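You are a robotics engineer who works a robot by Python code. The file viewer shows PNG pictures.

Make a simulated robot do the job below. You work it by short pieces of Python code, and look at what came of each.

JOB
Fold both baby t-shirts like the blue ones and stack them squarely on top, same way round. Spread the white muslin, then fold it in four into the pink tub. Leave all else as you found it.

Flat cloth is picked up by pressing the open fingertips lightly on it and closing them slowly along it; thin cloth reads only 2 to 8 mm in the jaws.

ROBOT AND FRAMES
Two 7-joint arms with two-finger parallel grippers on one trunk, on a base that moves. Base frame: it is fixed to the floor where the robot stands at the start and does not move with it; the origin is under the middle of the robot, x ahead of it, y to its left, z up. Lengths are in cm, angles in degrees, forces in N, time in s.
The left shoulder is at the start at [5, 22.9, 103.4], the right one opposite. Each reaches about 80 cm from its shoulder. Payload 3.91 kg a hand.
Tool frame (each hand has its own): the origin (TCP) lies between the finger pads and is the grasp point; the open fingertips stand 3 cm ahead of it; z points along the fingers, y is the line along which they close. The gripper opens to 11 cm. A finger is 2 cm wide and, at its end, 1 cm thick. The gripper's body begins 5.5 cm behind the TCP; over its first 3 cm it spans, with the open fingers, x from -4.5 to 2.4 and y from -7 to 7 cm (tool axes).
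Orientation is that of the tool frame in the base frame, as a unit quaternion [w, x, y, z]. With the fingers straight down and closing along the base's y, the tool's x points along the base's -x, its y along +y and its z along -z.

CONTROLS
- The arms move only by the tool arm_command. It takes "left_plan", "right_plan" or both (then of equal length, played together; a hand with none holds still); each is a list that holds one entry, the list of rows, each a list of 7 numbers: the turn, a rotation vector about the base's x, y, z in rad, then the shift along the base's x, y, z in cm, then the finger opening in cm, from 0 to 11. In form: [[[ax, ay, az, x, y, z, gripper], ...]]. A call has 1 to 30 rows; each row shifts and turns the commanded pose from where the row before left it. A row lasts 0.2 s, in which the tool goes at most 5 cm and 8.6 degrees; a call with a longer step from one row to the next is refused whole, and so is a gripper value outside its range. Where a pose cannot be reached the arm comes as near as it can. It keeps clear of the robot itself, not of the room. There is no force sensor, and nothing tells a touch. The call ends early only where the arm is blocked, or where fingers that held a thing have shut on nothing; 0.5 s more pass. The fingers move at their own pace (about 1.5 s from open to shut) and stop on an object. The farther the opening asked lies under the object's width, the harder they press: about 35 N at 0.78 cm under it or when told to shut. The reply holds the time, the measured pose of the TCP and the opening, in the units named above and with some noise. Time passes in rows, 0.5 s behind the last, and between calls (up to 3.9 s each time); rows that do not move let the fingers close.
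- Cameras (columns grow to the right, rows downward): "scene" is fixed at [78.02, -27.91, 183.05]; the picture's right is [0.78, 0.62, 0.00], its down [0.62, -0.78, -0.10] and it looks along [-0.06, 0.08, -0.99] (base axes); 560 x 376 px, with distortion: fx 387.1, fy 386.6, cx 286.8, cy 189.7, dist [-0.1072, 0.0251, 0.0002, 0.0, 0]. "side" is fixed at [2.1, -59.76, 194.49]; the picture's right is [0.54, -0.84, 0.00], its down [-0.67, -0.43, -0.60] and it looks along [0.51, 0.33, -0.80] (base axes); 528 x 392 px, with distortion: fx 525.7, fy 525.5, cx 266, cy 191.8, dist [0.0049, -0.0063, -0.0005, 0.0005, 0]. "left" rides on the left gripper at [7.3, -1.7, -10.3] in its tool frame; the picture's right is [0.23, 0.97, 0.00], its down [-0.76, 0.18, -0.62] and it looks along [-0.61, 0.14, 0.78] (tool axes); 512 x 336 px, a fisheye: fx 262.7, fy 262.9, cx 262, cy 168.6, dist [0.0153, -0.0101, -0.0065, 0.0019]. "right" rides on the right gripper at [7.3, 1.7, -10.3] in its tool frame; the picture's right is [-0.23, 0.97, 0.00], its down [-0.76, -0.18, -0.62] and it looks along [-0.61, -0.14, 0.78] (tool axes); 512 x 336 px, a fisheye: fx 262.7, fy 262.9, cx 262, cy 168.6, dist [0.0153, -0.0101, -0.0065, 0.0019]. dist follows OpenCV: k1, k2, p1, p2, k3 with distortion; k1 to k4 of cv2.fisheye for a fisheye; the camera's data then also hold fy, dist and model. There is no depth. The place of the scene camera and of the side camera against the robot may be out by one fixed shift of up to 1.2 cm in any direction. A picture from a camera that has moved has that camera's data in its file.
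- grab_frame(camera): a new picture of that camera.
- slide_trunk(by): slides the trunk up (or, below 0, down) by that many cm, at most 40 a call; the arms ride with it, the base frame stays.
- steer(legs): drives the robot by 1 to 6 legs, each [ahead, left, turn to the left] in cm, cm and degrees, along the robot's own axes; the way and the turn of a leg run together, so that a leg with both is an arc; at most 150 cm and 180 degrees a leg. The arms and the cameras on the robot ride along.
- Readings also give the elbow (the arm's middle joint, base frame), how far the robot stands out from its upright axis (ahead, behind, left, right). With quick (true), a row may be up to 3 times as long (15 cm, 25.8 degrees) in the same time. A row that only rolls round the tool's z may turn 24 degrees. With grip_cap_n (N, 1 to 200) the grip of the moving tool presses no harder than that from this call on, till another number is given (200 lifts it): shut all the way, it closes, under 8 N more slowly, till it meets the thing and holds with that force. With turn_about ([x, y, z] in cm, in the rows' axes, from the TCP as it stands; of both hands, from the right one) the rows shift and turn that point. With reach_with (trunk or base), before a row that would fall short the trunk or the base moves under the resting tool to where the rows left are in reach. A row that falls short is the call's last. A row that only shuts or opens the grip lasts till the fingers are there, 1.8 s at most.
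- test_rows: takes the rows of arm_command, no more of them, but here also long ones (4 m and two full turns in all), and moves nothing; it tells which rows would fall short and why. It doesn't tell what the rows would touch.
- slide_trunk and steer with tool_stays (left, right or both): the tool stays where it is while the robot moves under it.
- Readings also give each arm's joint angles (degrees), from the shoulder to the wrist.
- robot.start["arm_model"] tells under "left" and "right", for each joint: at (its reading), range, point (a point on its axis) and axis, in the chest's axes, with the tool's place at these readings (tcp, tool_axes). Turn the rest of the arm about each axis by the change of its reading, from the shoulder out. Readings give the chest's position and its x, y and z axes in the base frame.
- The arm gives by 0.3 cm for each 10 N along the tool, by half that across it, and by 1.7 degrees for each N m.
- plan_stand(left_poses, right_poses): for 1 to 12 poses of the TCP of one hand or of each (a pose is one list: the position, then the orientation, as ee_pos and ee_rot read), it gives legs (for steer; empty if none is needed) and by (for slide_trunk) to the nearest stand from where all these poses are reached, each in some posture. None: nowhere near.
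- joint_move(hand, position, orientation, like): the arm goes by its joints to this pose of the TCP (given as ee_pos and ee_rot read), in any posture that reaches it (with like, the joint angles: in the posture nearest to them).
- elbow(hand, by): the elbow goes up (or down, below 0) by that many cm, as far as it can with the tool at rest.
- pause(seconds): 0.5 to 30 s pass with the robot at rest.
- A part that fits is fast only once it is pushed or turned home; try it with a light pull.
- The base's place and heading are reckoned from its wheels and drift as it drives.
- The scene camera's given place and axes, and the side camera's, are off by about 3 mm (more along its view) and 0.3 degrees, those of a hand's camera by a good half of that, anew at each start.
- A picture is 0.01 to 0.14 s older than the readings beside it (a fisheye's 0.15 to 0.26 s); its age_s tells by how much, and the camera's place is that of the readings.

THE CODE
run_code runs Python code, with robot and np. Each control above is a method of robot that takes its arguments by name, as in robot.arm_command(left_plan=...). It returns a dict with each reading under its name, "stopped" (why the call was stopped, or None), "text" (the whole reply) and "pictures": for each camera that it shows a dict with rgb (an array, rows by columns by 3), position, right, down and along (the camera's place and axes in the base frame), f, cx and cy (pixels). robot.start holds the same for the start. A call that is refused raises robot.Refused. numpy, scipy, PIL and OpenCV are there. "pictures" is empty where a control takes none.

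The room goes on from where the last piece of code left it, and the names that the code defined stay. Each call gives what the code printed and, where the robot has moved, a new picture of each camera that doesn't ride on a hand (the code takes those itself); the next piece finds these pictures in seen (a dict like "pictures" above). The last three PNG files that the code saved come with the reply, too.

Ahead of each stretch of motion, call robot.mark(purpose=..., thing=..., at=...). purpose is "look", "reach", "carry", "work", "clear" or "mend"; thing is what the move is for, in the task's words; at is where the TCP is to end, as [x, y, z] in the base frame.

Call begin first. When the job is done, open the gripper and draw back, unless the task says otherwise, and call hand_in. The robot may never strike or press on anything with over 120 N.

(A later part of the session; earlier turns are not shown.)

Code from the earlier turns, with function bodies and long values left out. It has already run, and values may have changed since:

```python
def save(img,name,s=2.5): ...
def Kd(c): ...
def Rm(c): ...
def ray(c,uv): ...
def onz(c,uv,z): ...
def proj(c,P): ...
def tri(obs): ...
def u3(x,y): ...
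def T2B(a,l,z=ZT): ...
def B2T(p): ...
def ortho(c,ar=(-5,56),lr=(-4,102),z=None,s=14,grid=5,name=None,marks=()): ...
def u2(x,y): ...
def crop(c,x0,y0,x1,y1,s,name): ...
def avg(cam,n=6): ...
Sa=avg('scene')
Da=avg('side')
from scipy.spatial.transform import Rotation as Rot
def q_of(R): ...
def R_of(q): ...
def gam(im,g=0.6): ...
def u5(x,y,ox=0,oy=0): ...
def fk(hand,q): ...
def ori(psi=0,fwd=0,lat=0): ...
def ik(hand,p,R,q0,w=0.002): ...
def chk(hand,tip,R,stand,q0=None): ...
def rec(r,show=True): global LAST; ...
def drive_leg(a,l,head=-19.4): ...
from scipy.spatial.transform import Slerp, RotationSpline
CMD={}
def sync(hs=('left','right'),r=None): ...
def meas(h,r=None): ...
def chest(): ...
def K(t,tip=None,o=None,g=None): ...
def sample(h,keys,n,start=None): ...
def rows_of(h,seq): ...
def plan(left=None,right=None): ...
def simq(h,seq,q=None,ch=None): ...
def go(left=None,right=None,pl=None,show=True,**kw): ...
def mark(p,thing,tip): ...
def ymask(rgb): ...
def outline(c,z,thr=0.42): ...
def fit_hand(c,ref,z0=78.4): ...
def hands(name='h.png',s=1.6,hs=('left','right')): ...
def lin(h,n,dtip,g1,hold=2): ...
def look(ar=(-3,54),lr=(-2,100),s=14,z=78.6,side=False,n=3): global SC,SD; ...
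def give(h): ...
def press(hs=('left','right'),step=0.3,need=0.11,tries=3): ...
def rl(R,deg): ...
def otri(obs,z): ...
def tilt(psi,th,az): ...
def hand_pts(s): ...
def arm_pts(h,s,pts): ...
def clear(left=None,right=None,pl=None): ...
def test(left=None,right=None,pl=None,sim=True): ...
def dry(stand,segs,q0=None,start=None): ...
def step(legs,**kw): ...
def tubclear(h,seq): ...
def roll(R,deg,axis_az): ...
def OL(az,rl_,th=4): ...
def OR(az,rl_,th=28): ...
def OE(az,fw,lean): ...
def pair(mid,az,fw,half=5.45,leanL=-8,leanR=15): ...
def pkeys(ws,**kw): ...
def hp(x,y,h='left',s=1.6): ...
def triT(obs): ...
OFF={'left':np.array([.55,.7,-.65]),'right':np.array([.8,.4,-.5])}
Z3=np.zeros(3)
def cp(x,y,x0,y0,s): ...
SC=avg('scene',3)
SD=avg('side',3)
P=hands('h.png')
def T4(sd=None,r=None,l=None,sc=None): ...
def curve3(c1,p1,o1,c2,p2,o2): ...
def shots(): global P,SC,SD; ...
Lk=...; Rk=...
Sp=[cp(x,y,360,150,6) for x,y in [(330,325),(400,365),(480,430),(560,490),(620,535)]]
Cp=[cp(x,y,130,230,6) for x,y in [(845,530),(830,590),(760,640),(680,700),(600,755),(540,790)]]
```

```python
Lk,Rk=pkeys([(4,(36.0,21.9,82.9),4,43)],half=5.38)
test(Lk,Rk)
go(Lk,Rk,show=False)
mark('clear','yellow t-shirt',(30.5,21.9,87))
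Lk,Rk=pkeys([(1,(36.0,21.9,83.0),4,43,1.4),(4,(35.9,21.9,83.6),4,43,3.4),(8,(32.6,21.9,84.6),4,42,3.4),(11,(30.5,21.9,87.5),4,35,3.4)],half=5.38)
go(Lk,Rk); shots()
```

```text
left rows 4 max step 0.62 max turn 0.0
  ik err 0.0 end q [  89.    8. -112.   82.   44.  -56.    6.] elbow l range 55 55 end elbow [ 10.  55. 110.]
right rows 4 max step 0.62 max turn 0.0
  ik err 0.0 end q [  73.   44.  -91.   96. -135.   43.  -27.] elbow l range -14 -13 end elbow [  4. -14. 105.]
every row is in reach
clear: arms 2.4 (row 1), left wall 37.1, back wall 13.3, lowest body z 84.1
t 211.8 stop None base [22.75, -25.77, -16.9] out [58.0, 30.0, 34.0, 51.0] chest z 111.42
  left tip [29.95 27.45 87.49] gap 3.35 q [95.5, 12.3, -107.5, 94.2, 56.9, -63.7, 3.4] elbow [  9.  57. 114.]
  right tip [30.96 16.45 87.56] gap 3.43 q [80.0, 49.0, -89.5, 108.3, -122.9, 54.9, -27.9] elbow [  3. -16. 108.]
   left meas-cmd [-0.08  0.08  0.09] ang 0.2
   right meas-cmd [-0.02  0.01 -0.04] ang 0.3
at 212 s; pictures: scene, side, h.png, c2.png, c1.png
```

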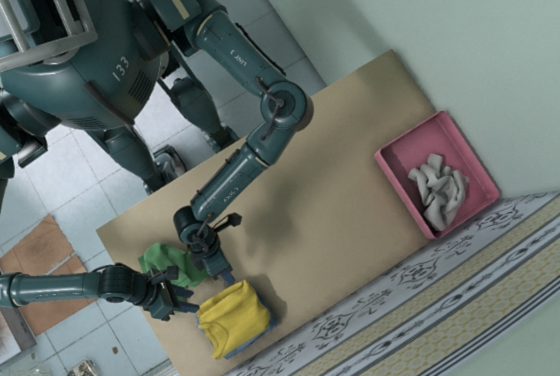

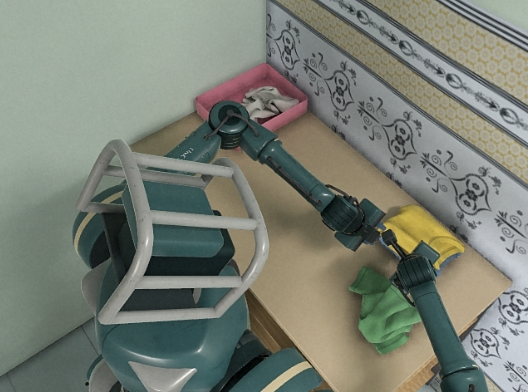

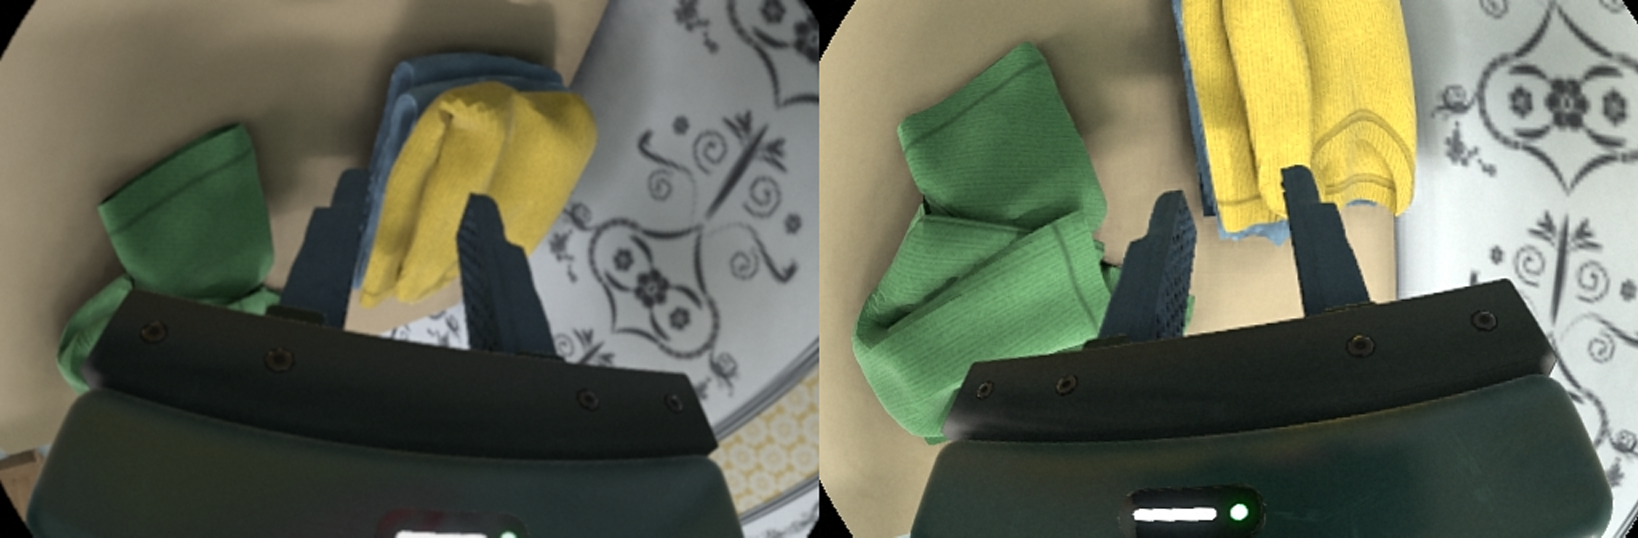

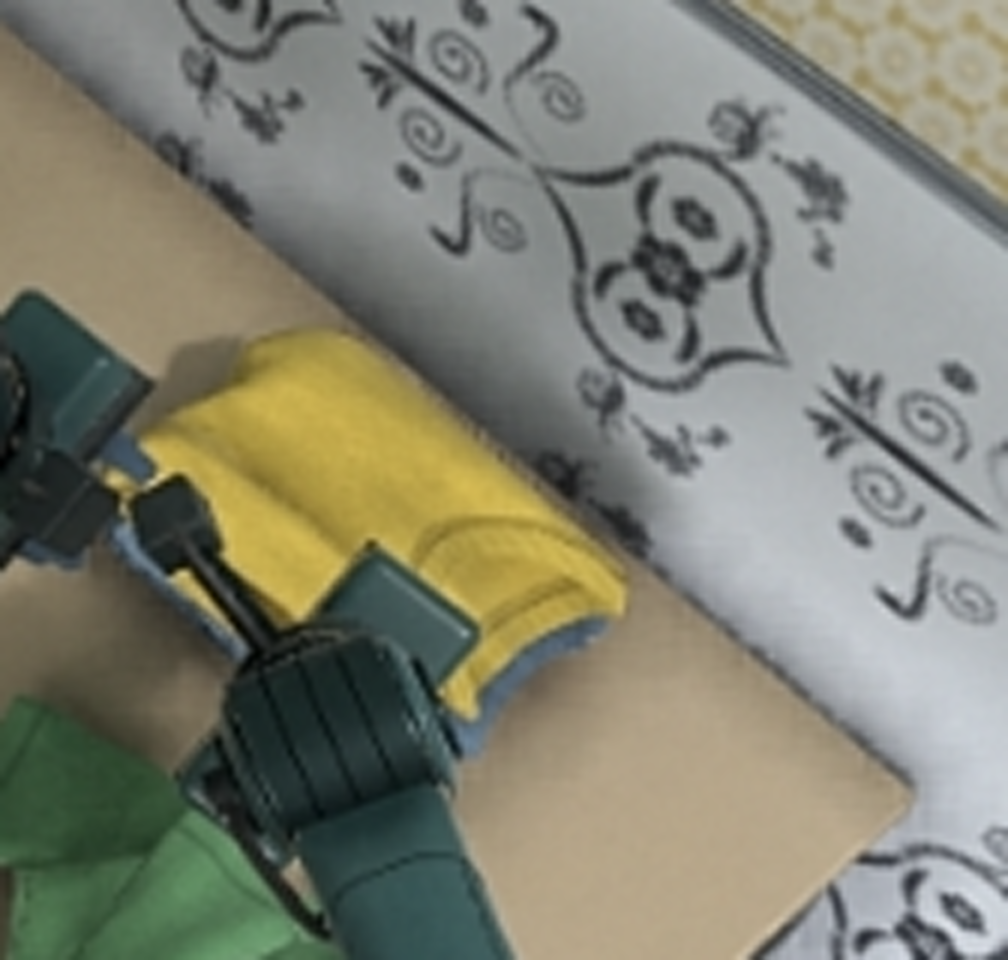

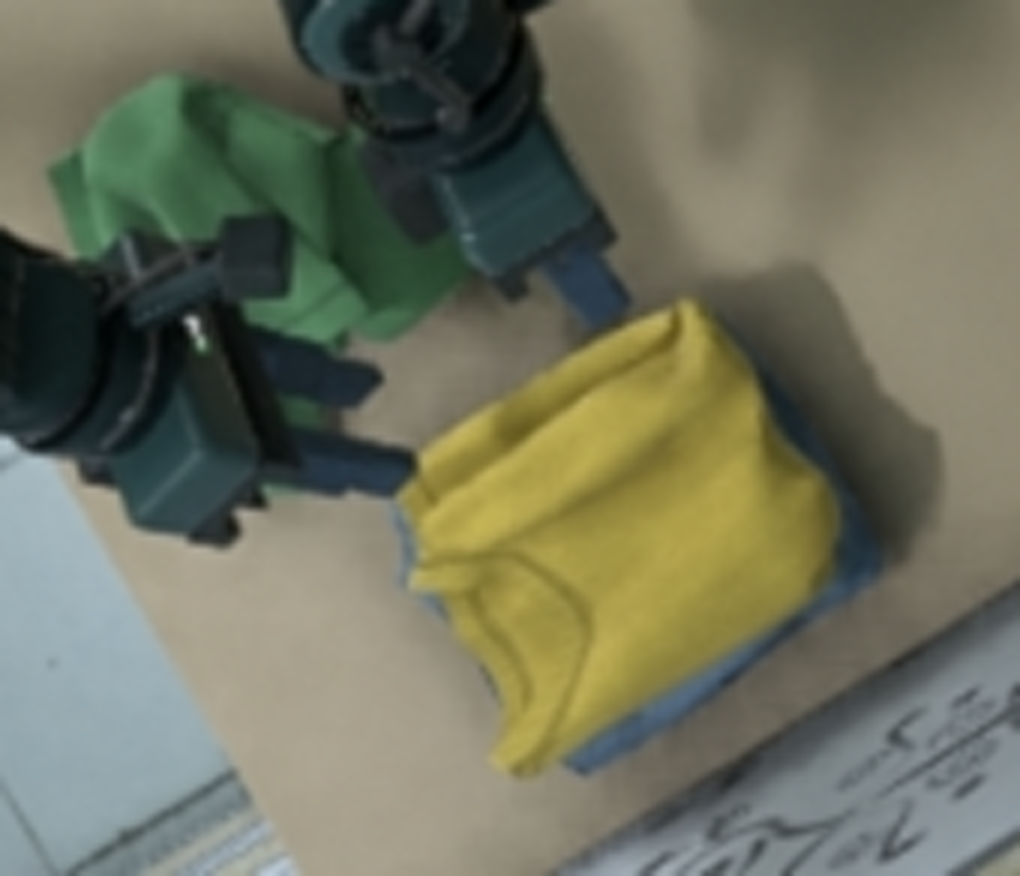

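```python
ortho(SC,(25,54),(2,38),z=83.5,s=28,name='o1.png',grid=5)
print('far shoulder',T4((622,610),(1400,213),None,(510,772)))
print('near-left corner',T4(None,None,(447,103),(683,305)))
print('near shoulder tip',T4((470,715),None,None,(415,580)))
Sp=[cp(x,y,360,150,6) for x,y in [(250,350),(290,335),(340,335),(400,380),(480,440),(560,505),(615,565)]]
Cp=[cp(x,y,130,230,6) for x,y in [(800,465),(838,520),(825,585),(760,630),(680,680),(600,735),(540,775)]]
curve3(SD,Sp,Z3,SC,Cp,Z3)
crop(P['left'],180,0,410,230,4,'c1.png');crop(P['right'],180,0,410,230,4,'c2.png')
```

```text
far shoulder (array([45.5, 11.6, 83.3]), [0.22, 0.39, 0.25])
near-left corner (array([32.8, 28.6, 84.2]), [0.02, 0.02])
near shoulder tip (array([36.8, 12.5, 83.2]), [0.11, 0.11])
(array([41.8, 29.4, 85.2]), [0.01, 0.01])
(array([44.1, 29.1, 84.6]), [0.02, 0.02])
(array([45.6, 27.7, 84.9]), [0.0, 0.0])
(array([45.8, 24.5, 84.9]), [0.03, 0.03])
(array([45.8, 20.3, 85.4]), [0.0, 0.0])
(array([46. , 16.2, 85.1]), [0.02, 0.02])
(array([46.3, 13.2, 84.1]), [0.01, 0.01])
at 212 s; pictures: o1.png, c1.png, c2.png
```

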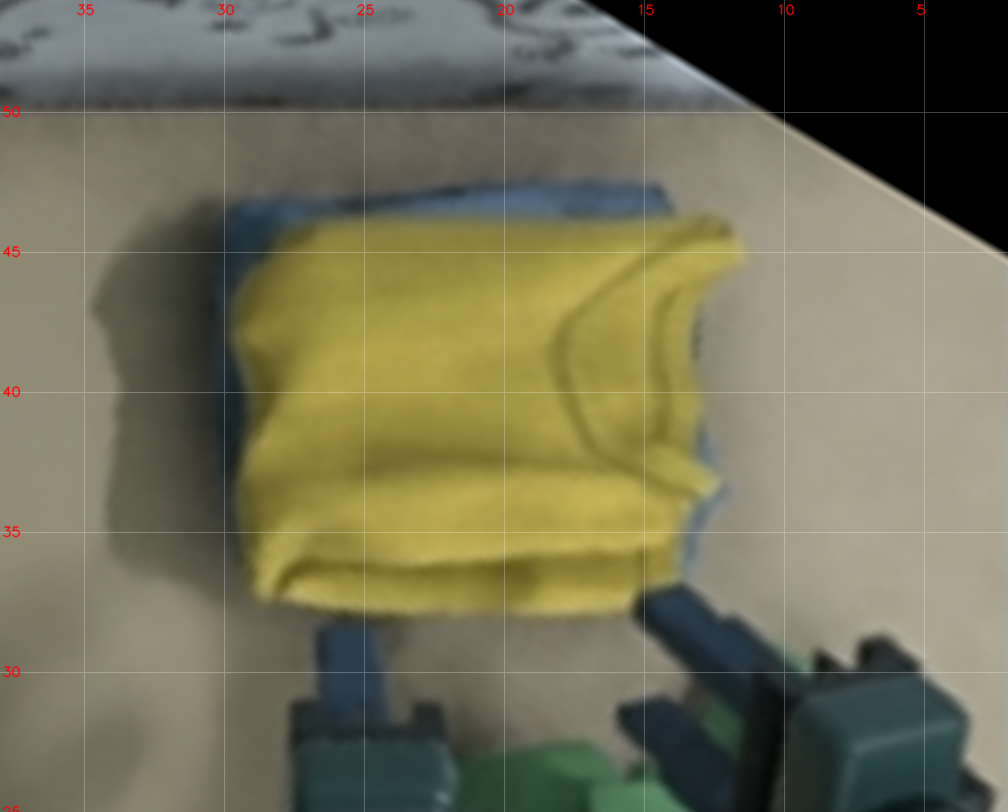

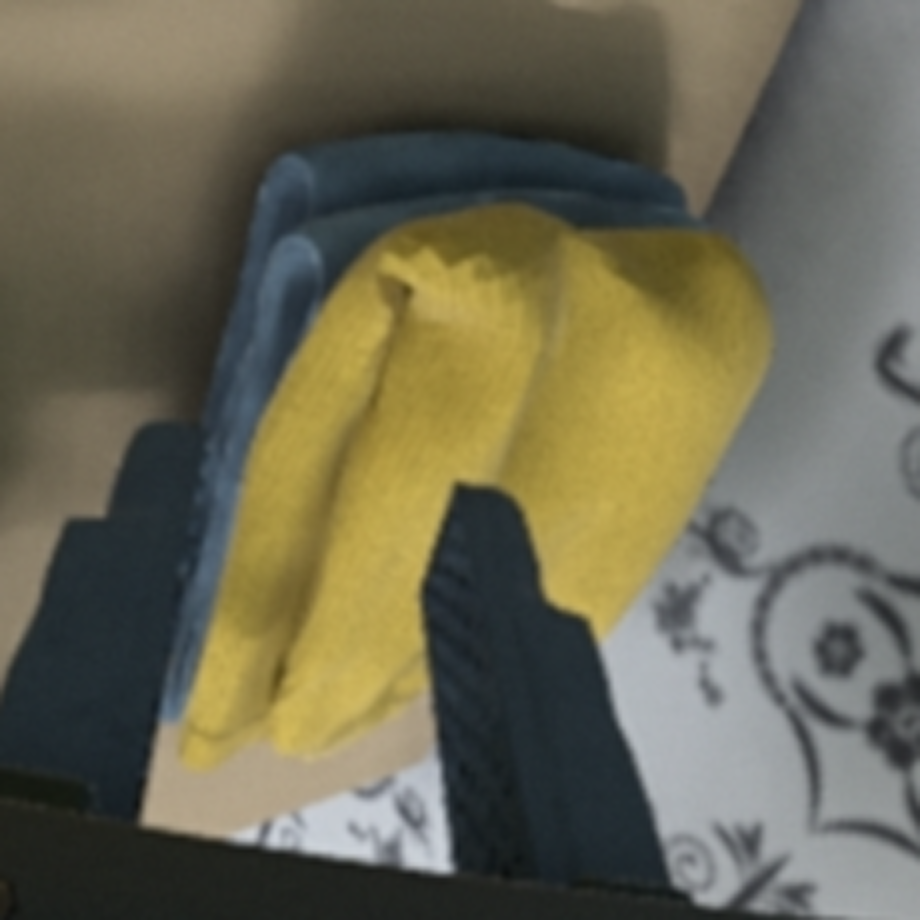

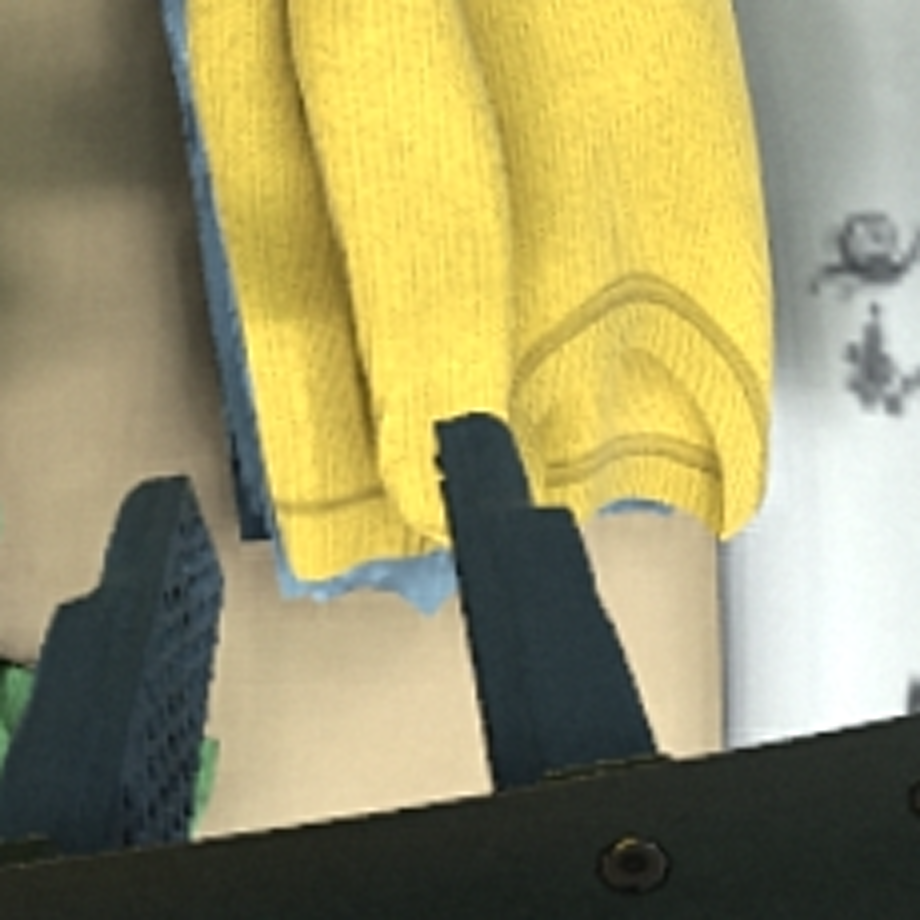

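```python
PR=avg('right',5); PL=avg('left',5)
crop(PR,0,10,260,300,4,'c1.png'); crop(PL,20,60,220,260,4,'c2.png')
ortho(PR,(8,36),(0,30),z=80,s=32,name='o1.png',grid=5)
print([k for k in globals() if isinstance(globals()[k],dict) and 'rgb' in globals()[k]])
```

```text
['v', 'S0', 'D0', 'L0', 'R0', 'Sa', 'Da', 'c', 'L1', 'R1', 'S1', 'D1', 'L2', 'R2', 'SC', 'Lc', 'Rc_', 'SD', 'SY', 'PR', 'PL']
at 212 s; pictures: c1.png, c2.png, o1.png
```

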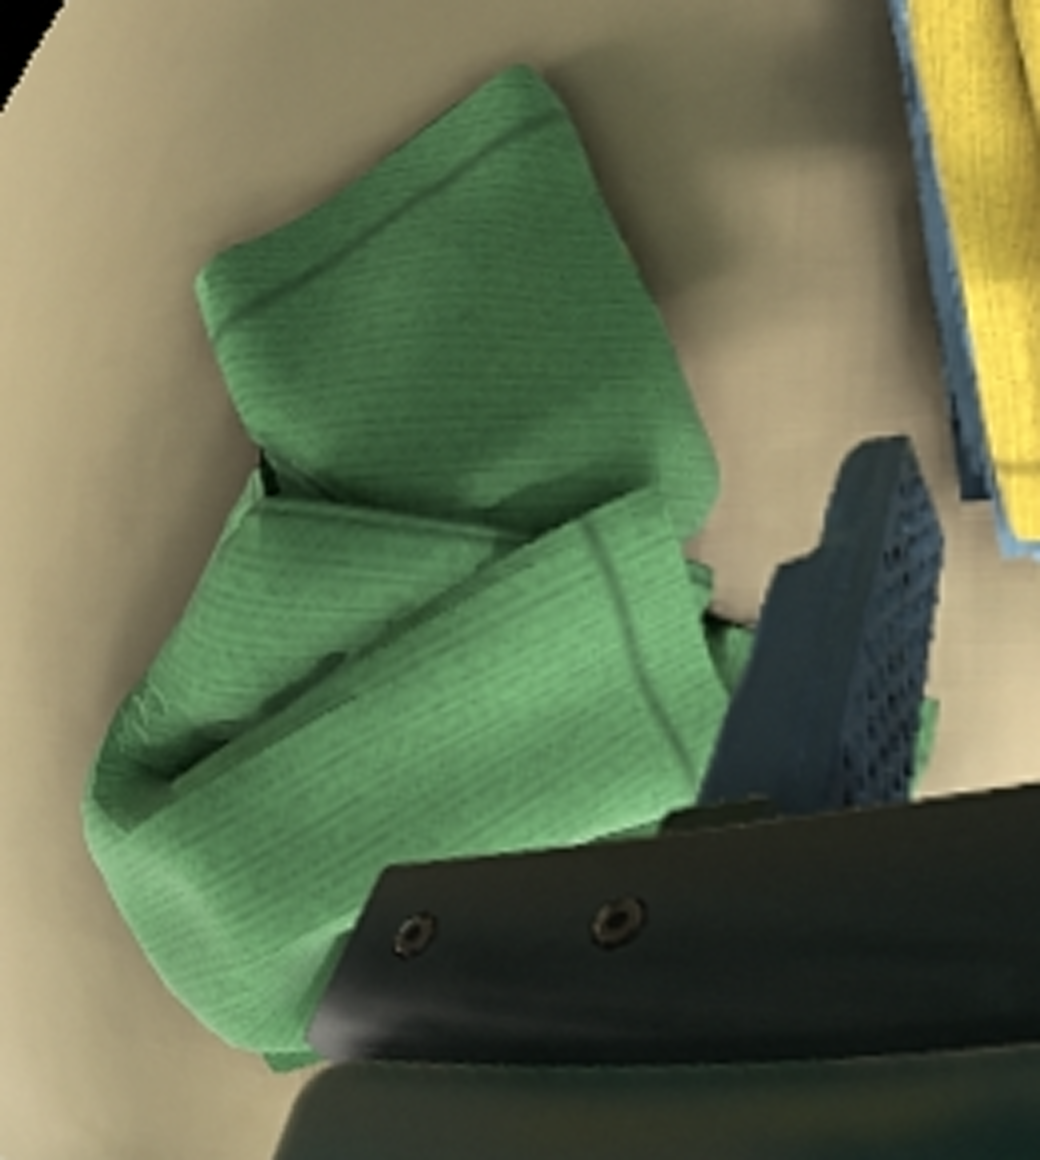

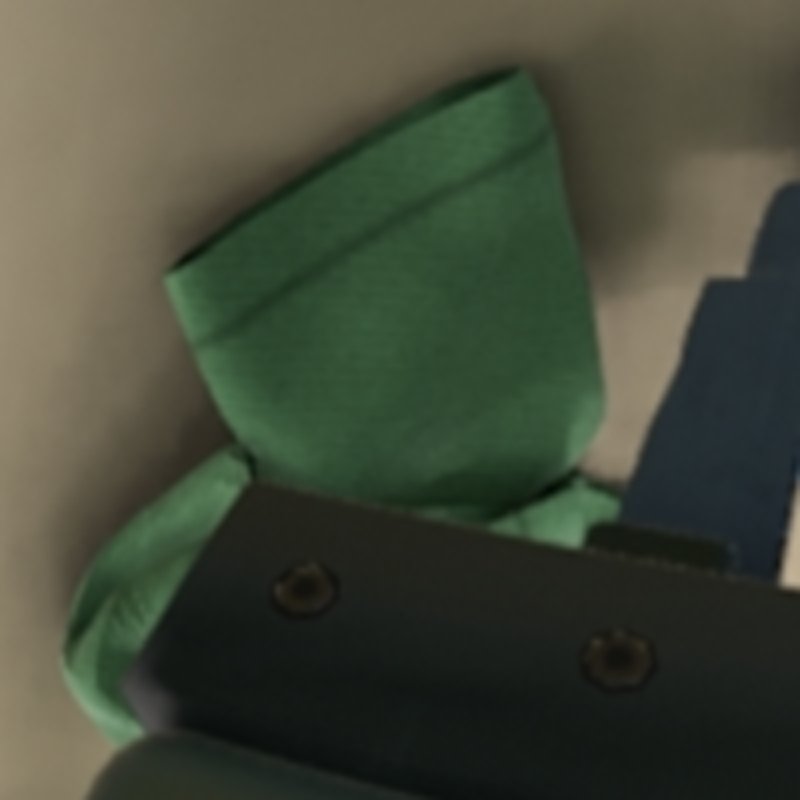

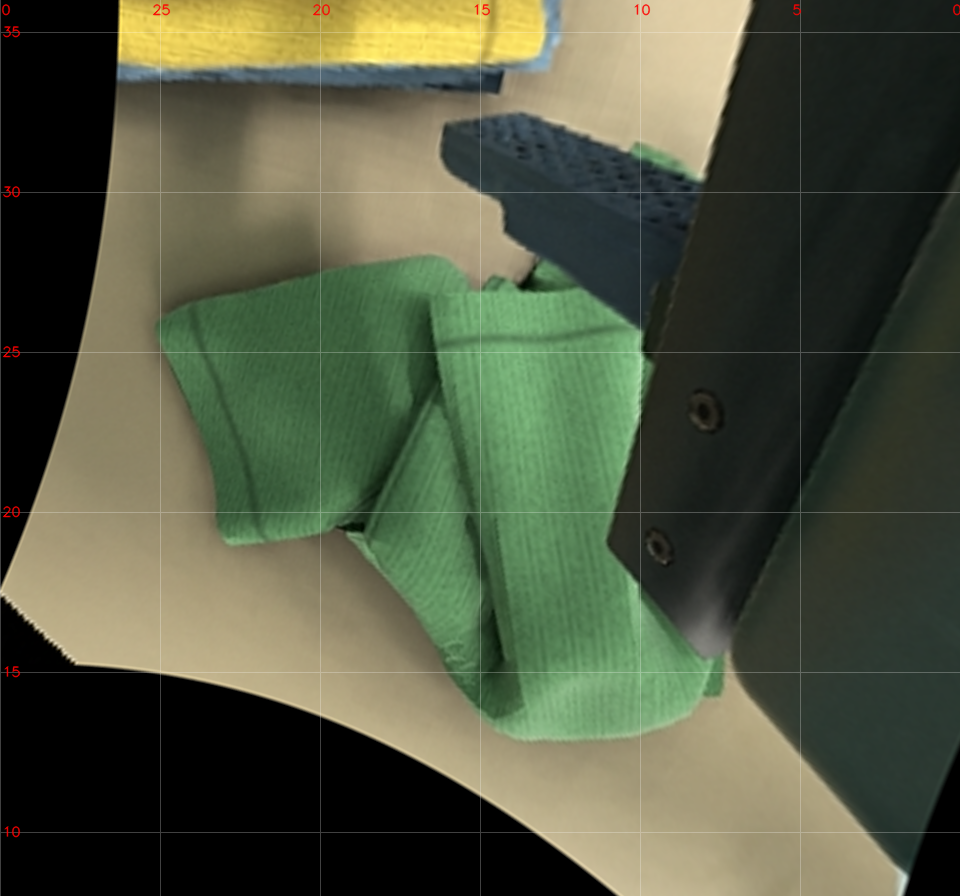

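```python
ims=[]
for k in ['S0','Sa','D0','Da','L0','R0','L1','R1','L2','R2','Lc','Rc_','SY']:
    c=globals()[k]; uv=proj(c,np.array([T2B(24,13,80)]))[0]; print(k,c['rgb'].shape,B2T(c['position']).round(0),uv.round(0))
a=ortho(Sa,(8,36),(0,30),z=80.5,s=26,grid=5); b=ortho(Da,(8,36),(0,30),z=80.5,s=26,grid=5)
save(gam(np.hstack([a,b])) if True else np.hstack([a,b]),'o1.png',1)
```

```text
S0 (376, 560, 3) [ 28.  45. 183.] [178. 281.]
Sa (376, 560, 3) [ 28.  45. 183.] [178. 281.]
D0 (392, 528, 3) [-33. -11. 194.] [396. 303.]
Da (392, 528, 3) [-33. -11. 194.] [396. 303.]
L0 (336, 512, 3) [-16.  72. 107.] [-59.  99.]
R0 (336, 512, 3) [-21.  36. 108.] [130. 244.]
L1 (336, 512, 3) [ 20.  57. 115.] [6. 1.]
R1 (336, 512, 3) [  5.  25. 116.] [212. 130.]
L2 (336, 512, 3) [ 2. 62. 94.] [-54. 100.]
R2 (336, 512, 3) [ 8. 49. 97.] [405. 268.]
Lc (336, 512, 3) [26. 65. 99.] [328. 309.]
Rc_ (336, 512, 3) [26. 45. 98.] [259. 365.]
SY (376, 560, 3) [ 28.  45. 183.] [178. 281.]
at 212 s; pictures: o1.png
```

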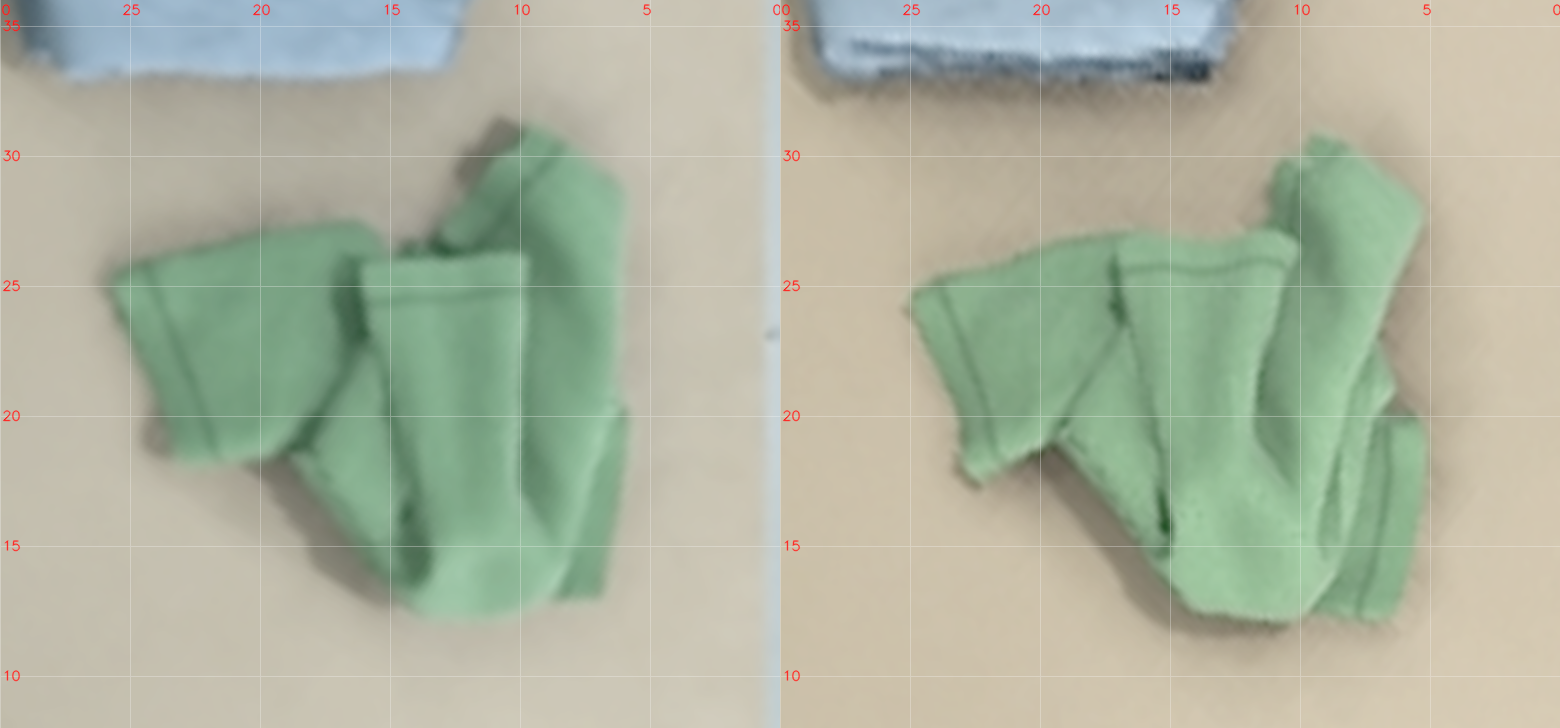

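```python
Lk=[K(10,(25.2,23.3,83.0),(-77,-4,0),2.7)]
Rk=[K(5,(25,10,88.5),None,None),K(10,(20.3,6.2,85.0),(-90,-3,0),2.7)]
Rk[0]['R']=Slerp([0,1],Rot.from_matrix([CMD['right']['R'],ori(-90,-3,0)]))(.5).as_matrix()
test(Lk,Rk)
```

```text
left rows 10 max step 0.83 max turn 4.1
  ik err 0.0 end q [ 86.  -6. -98.  56.  94. -84. -19.] elbow l range 48 57 end elbow [ 10.  48. 109.]
right rows 10 max step 1.91 max turn 4.1
  ik err 0.0 end q [ 86.  52. -93. 104. -92.  87. -36.] elbow l range -18 -16 end elbow [  2. -17. 110.]
every row is in reach
clear: arms 1.9 (row 9), left wall 35.5, back wall 18.1, lowest body z 91.0
at 212 s; pictures: scene, side
```

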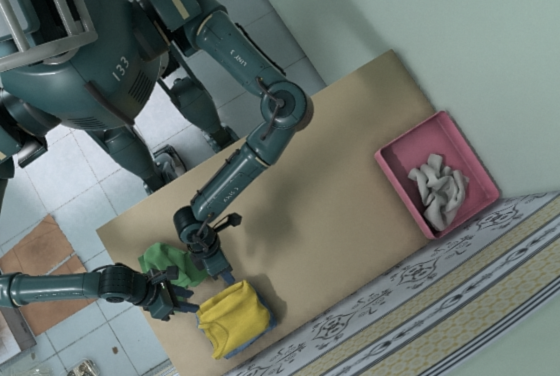

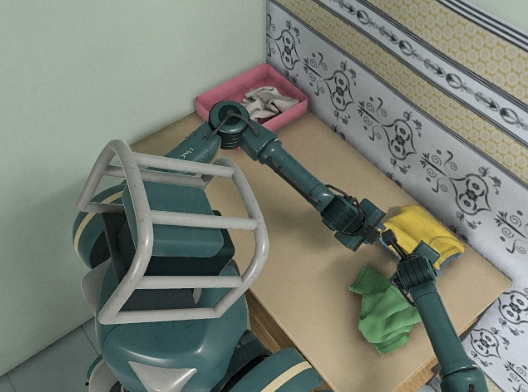

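```python
mark('reach','green t-shirt',(25.2,23.3,77.8))
go(Lk,Rk)
SD=avg('side',3); PR=avg('right',4); PL=avg('left',4)
save(np.hstack([PL['rgb'],PR['rgb']]),'h.png',1.6)
a=ortho(PR,(8,32),(-2,18),z=78.3,s=36,grid=2); b=ortho(PL,(12,36),(12,32),z=78.3,s=36,grid=2)
save(np.hstack([b,a]),'o1.png',1)
crop(SD,330,250,460,380,7,'c2.png')
```

```text
t 214.2 stop None base [22.75, -25.77, -16.9] out [57.0, 30.0, 30.0, 52.0] chest z 111.52
  left tip [25.11 23.35 83.01] gap 2.75 q [86.4, -5.3, -98.0, 56.1, 94.8, -83.5, -18.3] elbow [ 10.  48. 109.]
  right tip [20.22  6.14 84.93] gap 2.68 q [85.0, 52.4, -91.9, 103.9, -92.0, 86.9, -35.9] elbow [  2. -17. 110.]
   left meas-cmd [-0.09  0.05  0.01] ang 0.3
   right meas-cmd [-0.08 -0.06 -0.07] ang 0.1
at 214 s; pictures: scene, side, h.png, o1.png, c2.png
```

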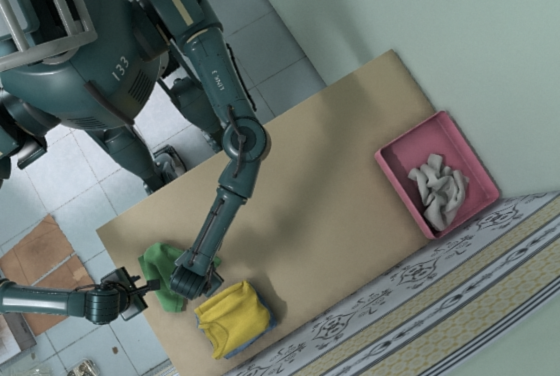

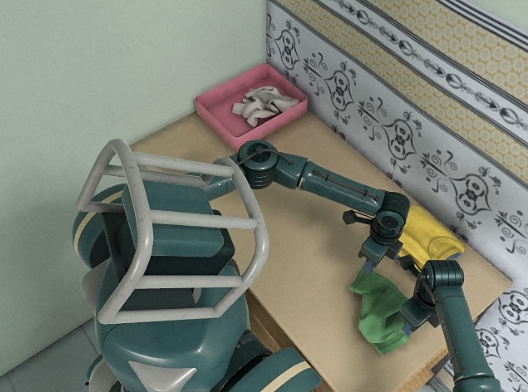

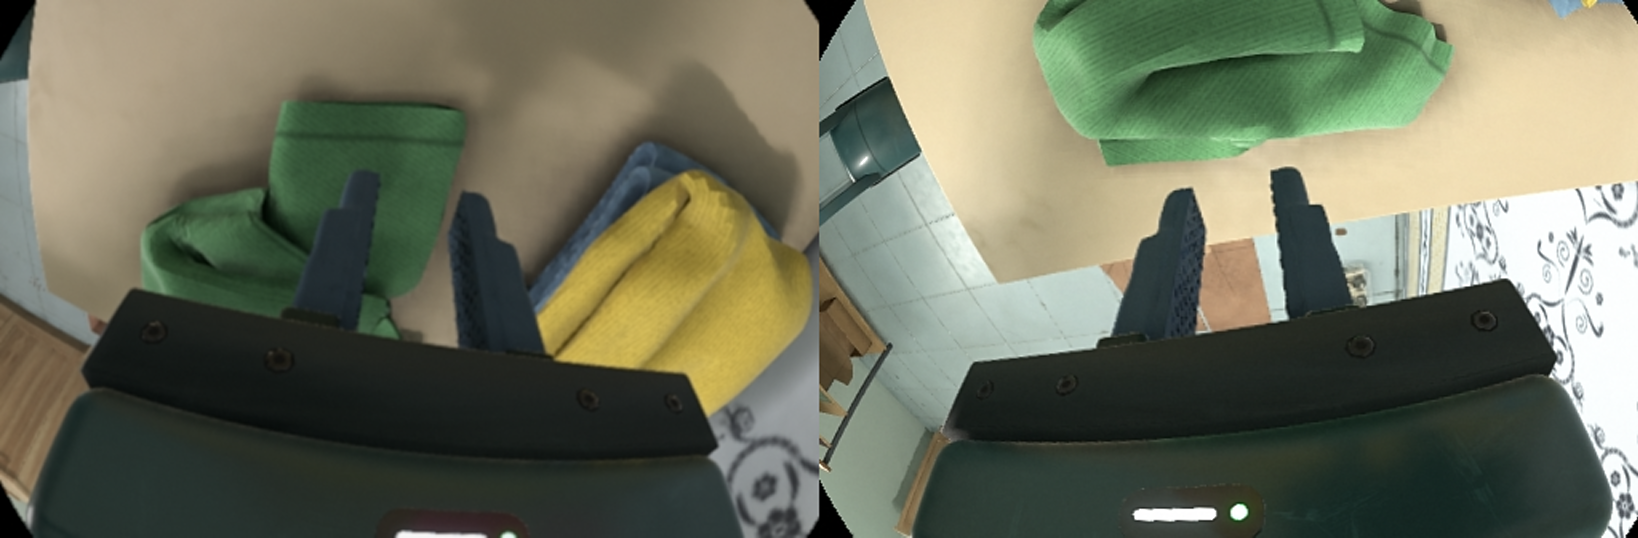

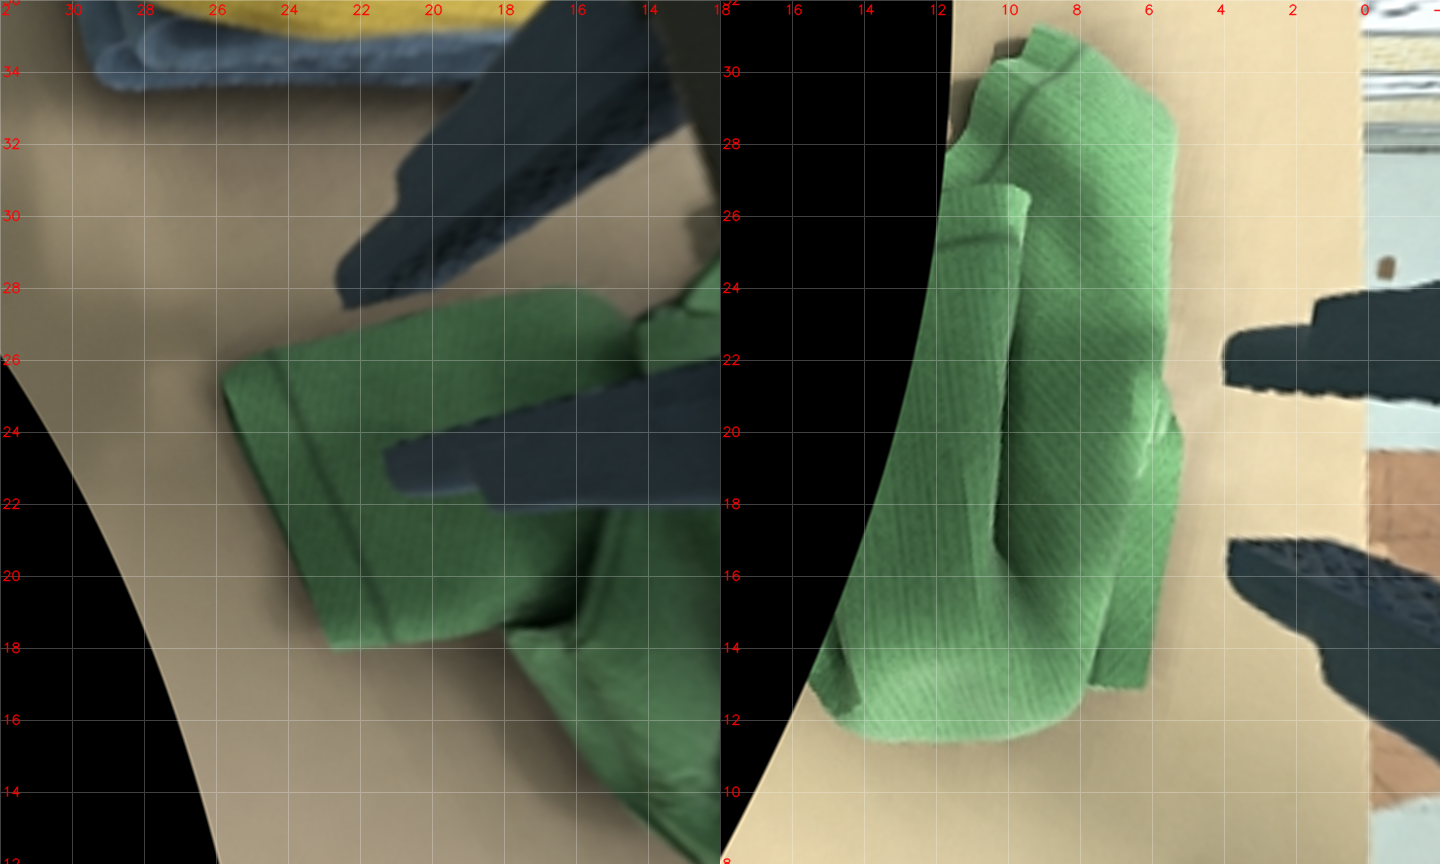

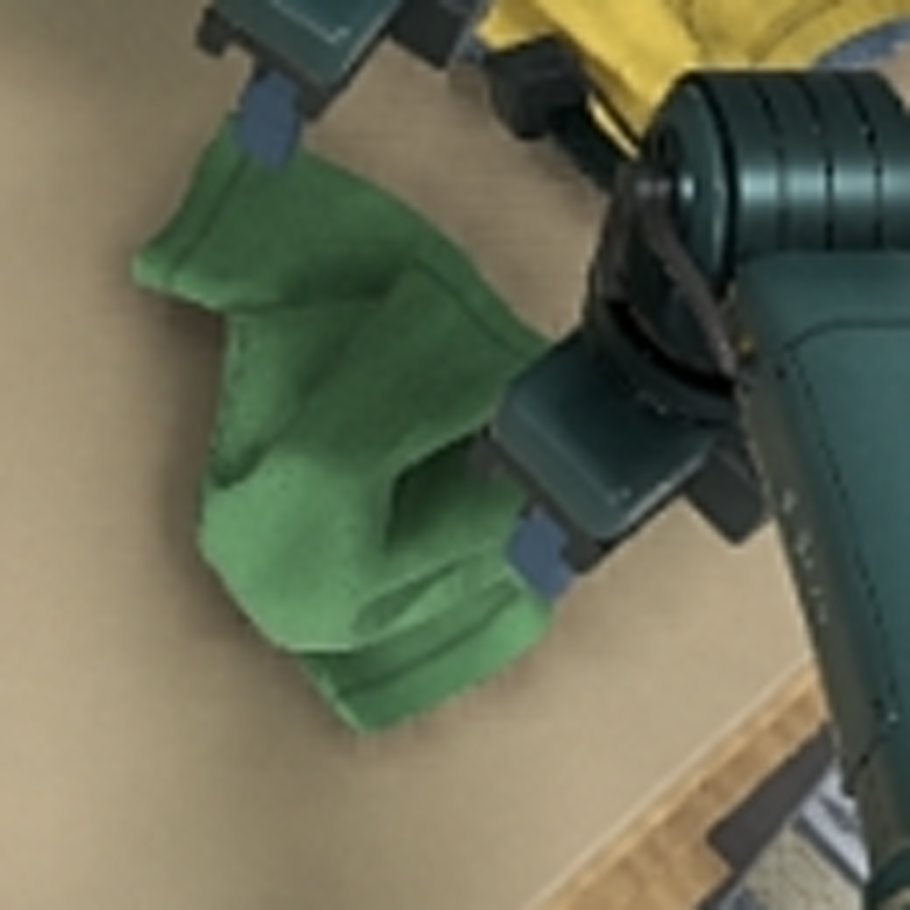

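```python
for sd,al in [((365,730),(12.9,6.15)),((552,618),(19.8,5.1))]:
    uv=proj(PR,np.array([T2B(al[0],al[1],78.3)]))[0]
    p=triT([(SD,cp(*sd,330,250,7),Z3),(PR,uv,OFF['right'])]); print(p, p[0]+OFF['right'])
# body edge above the cuff
Sp=[cp(x,y,330,250,7) for x,y in [(330,650),(380,635),(430,610),(470,585),(500,555)]]
Rp=[proj(PR,np.array([T2B(a,l,78.3)]))[0] for a,l in [(13,7.8),(15,7.2),(17,6.7),(19,6.1),(20.5,5.6)]]
curve3(PR,Rp,OFF['right'],SD,Sp,Z3)
ortho(PR,(11,25),(2,12),z=78.3,s=70,grid=1,name='o1.png')
ortho(Da,(11,25),(2,12),z=78.8,s=70,grid=1,name='o2.png')
```

```text
(array([12.7,  6.4, 80.1]), [0.16, 0.16]) [13.5  6.8 79.6]
(array([19.5,  5.4, 80.9]), [0.21, 0.21]) [20.3  5.8 80.4]
(array([13.8,  8.3, 82. ]), [0.0, 0.0])
(array([15.5,  7.8, 82.1]), [0.01, 0.01])
(array([17.2,  7.5, 82.3]), [0.01, 0.01])
(array([19. ,  7.3, 83. ]), [0.11, 0.11])
(array([19.7,  7.1, 82.3]), [0.65, 0.65])
at 214 s; pictures: o1.png, o2.png
```

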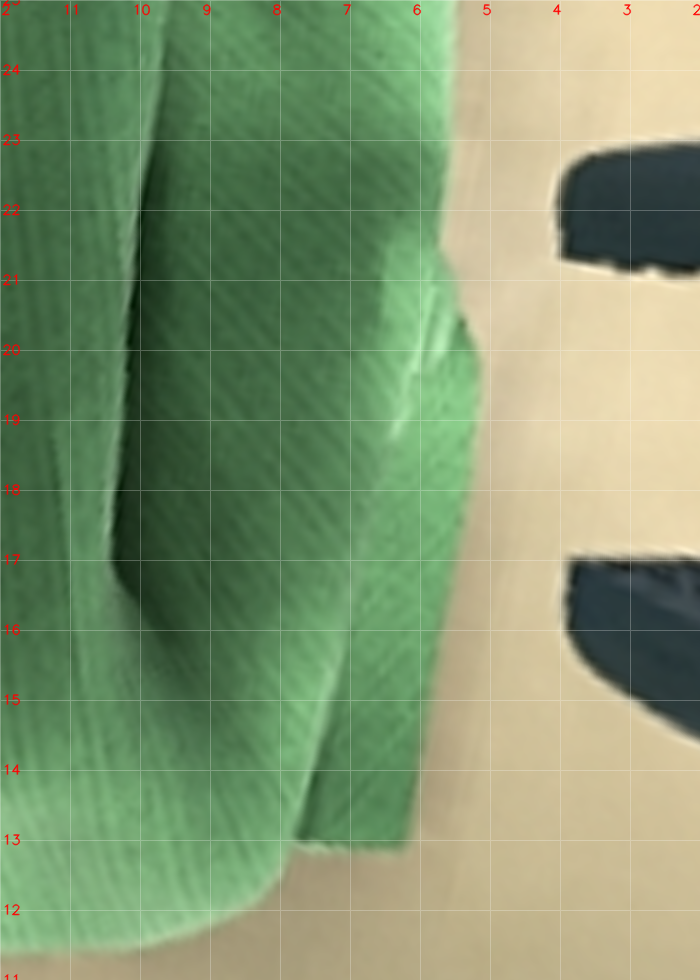

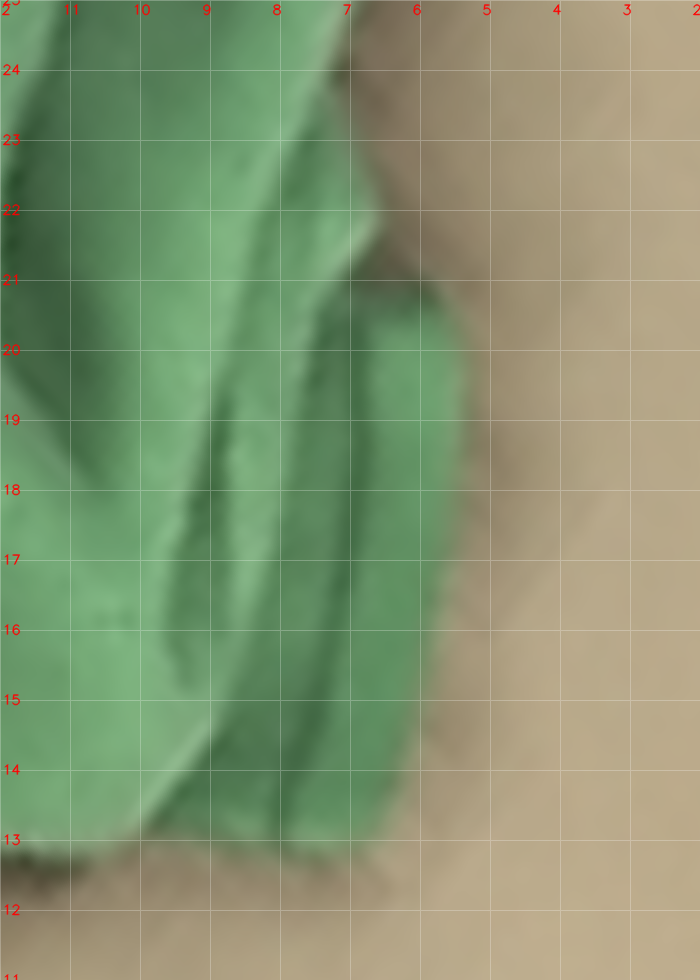

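```python
RL=tilt(-73,4,197); RR=roll(tilt(-98,4,172),12,-8)
print(RR[:,2],RL[:,2])
Lk=[K(7,(25.4,23.1,77.7),RL,2.8)]
Rk=[K(3,(20.2,5.3,82.3),RR,3.0),K(7,(20.1,6.2,78.1),RR,3.0)]
test(Lk,Rk); go(Lk,Rk); press(step=0.2)
P=hands('h.png')
```

```text
[-0.04021238  0.215095   -0.97576488] [-0.06670845 -0.02039482 -0.99756405]
left rows 7 max step 0.94 max turn 0.6
  ik err 0.0 end q [  81.   -7. -100.   51.   93.  -78.  -17.] elbow l range 47 48 end elbow [  9.  47. 106.]
right rows 7 max step 1.2 max turn 4.8
  ik err 0.0 end q [ 75.  57. -92. 101. -90.  70. -38.] elbow l range -19 -18 end elbow [ -0. -19. 107.]
every row is in reach
clear: arms 3.4 (row 0), left wall 43.1, back wall 17.8, lowest body z 85.3
t 216.0 stop None base [22.75, -25.77, -16.9] out [57.0, 30.0, 30.0, 54.0] chest z 111.49
  left tip [25.32 23.13 77.97] gap 2.76 q [81.8, -6.8, -101.5, 52.0, 93.8, -77.8, -16.7] elbow [  9.  47. 107.]
  right tip [19.97  6.2  78.16] gap 2.96 q [76.2, 57.2, -93.7, 100.9, -90.0, 69.4, -37.5] elbow [ -0. -19. 107.]
   left meas-cmd [-0.08  0.03  0.27] ang 0.1
   right meas-cmd [-0.13  0.    0.06] ang 0.5
{'left': (0.28, array([25.32, 23.14, 77.98])), 'right': (0.25, array([19.98,  6.2 , 78.15]))}
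at 216 s; pictures: scene, side, h.png
```

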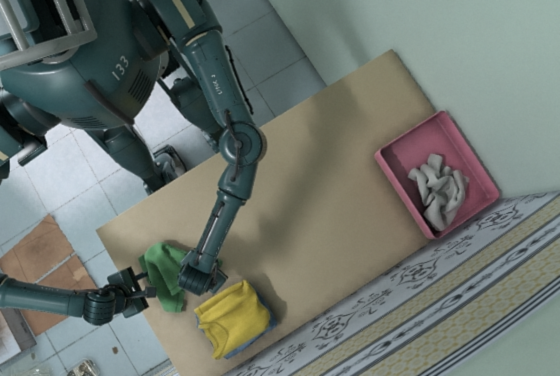

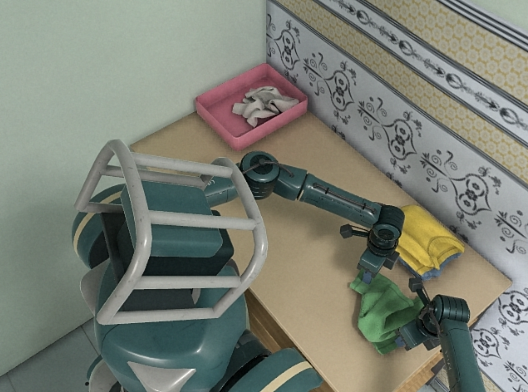

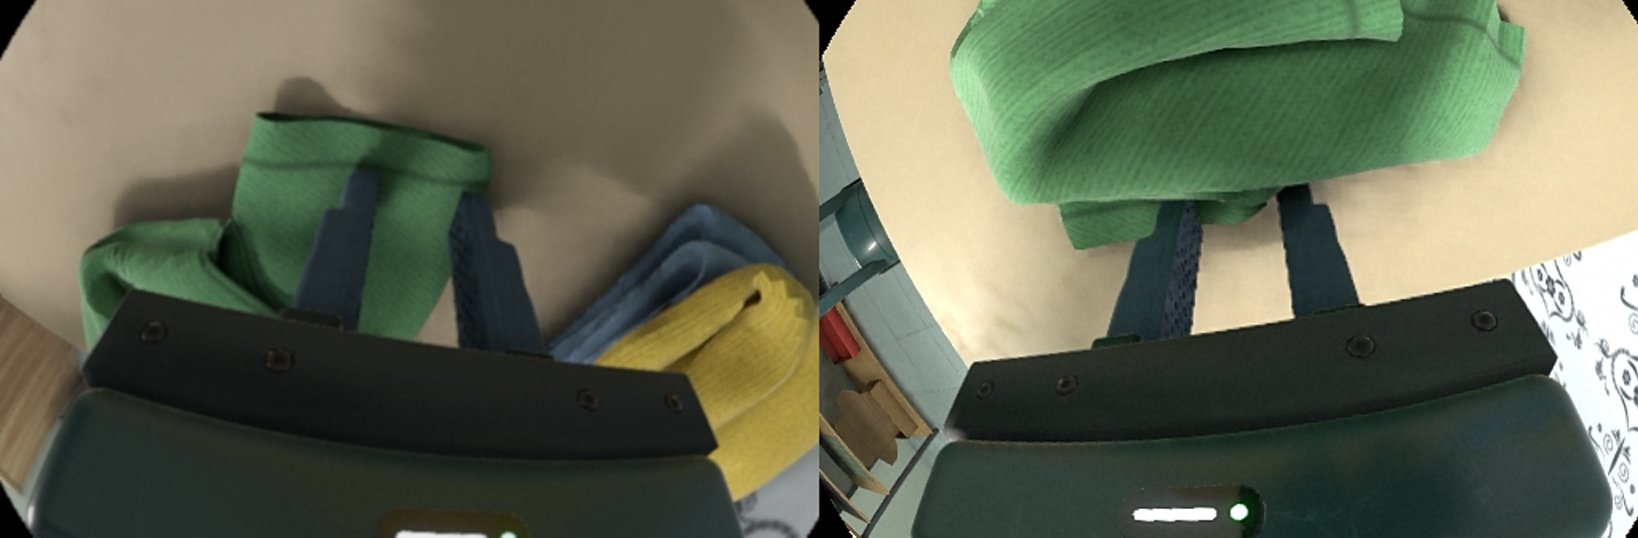

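```python
def dirv(az,d): return np.array([np.cos(np.radians(az))*d,np.sin(np.radians(az))*d,0])
go(pl={'left':lin('left',6,dirv(197,0.9)+[0,0,0.05],0),'right':lin('right',6,dirv(172,1.35),0)})
P=hands('h.png'); crop(P['right'],150,60,350,220,5,'c1.png'); crop(P['left'],150,40,350,200,5,'c2.png')
```

```text
t 218.0 stop None base [22.75, -25.77, -16.9] out [56.0, 30.0, 30.0, 54.0] chest z 111.47
  left tip [24.53 22.85 77.99] gap 0.26 q [81.9, -5.8, -101.4, 55.2, 93.4, -77.4, -14.6] elbow [  9.  48. 107.]
  right tip [18.87  6.47 78.09] gap 0.28 q [75.8, 58.6, -93.8, 103.7, -90.7, 68.7, -36.3] elbow [ -1. -19. 107.]
   left meas-cmd [-0.01  0.02  0.24] ang 0.4
   right meas-cmd [0.1  0.08 0.19] ang 0.1
at 218 s; pictures: scene, side, h.png, c1.png, c2.png
```

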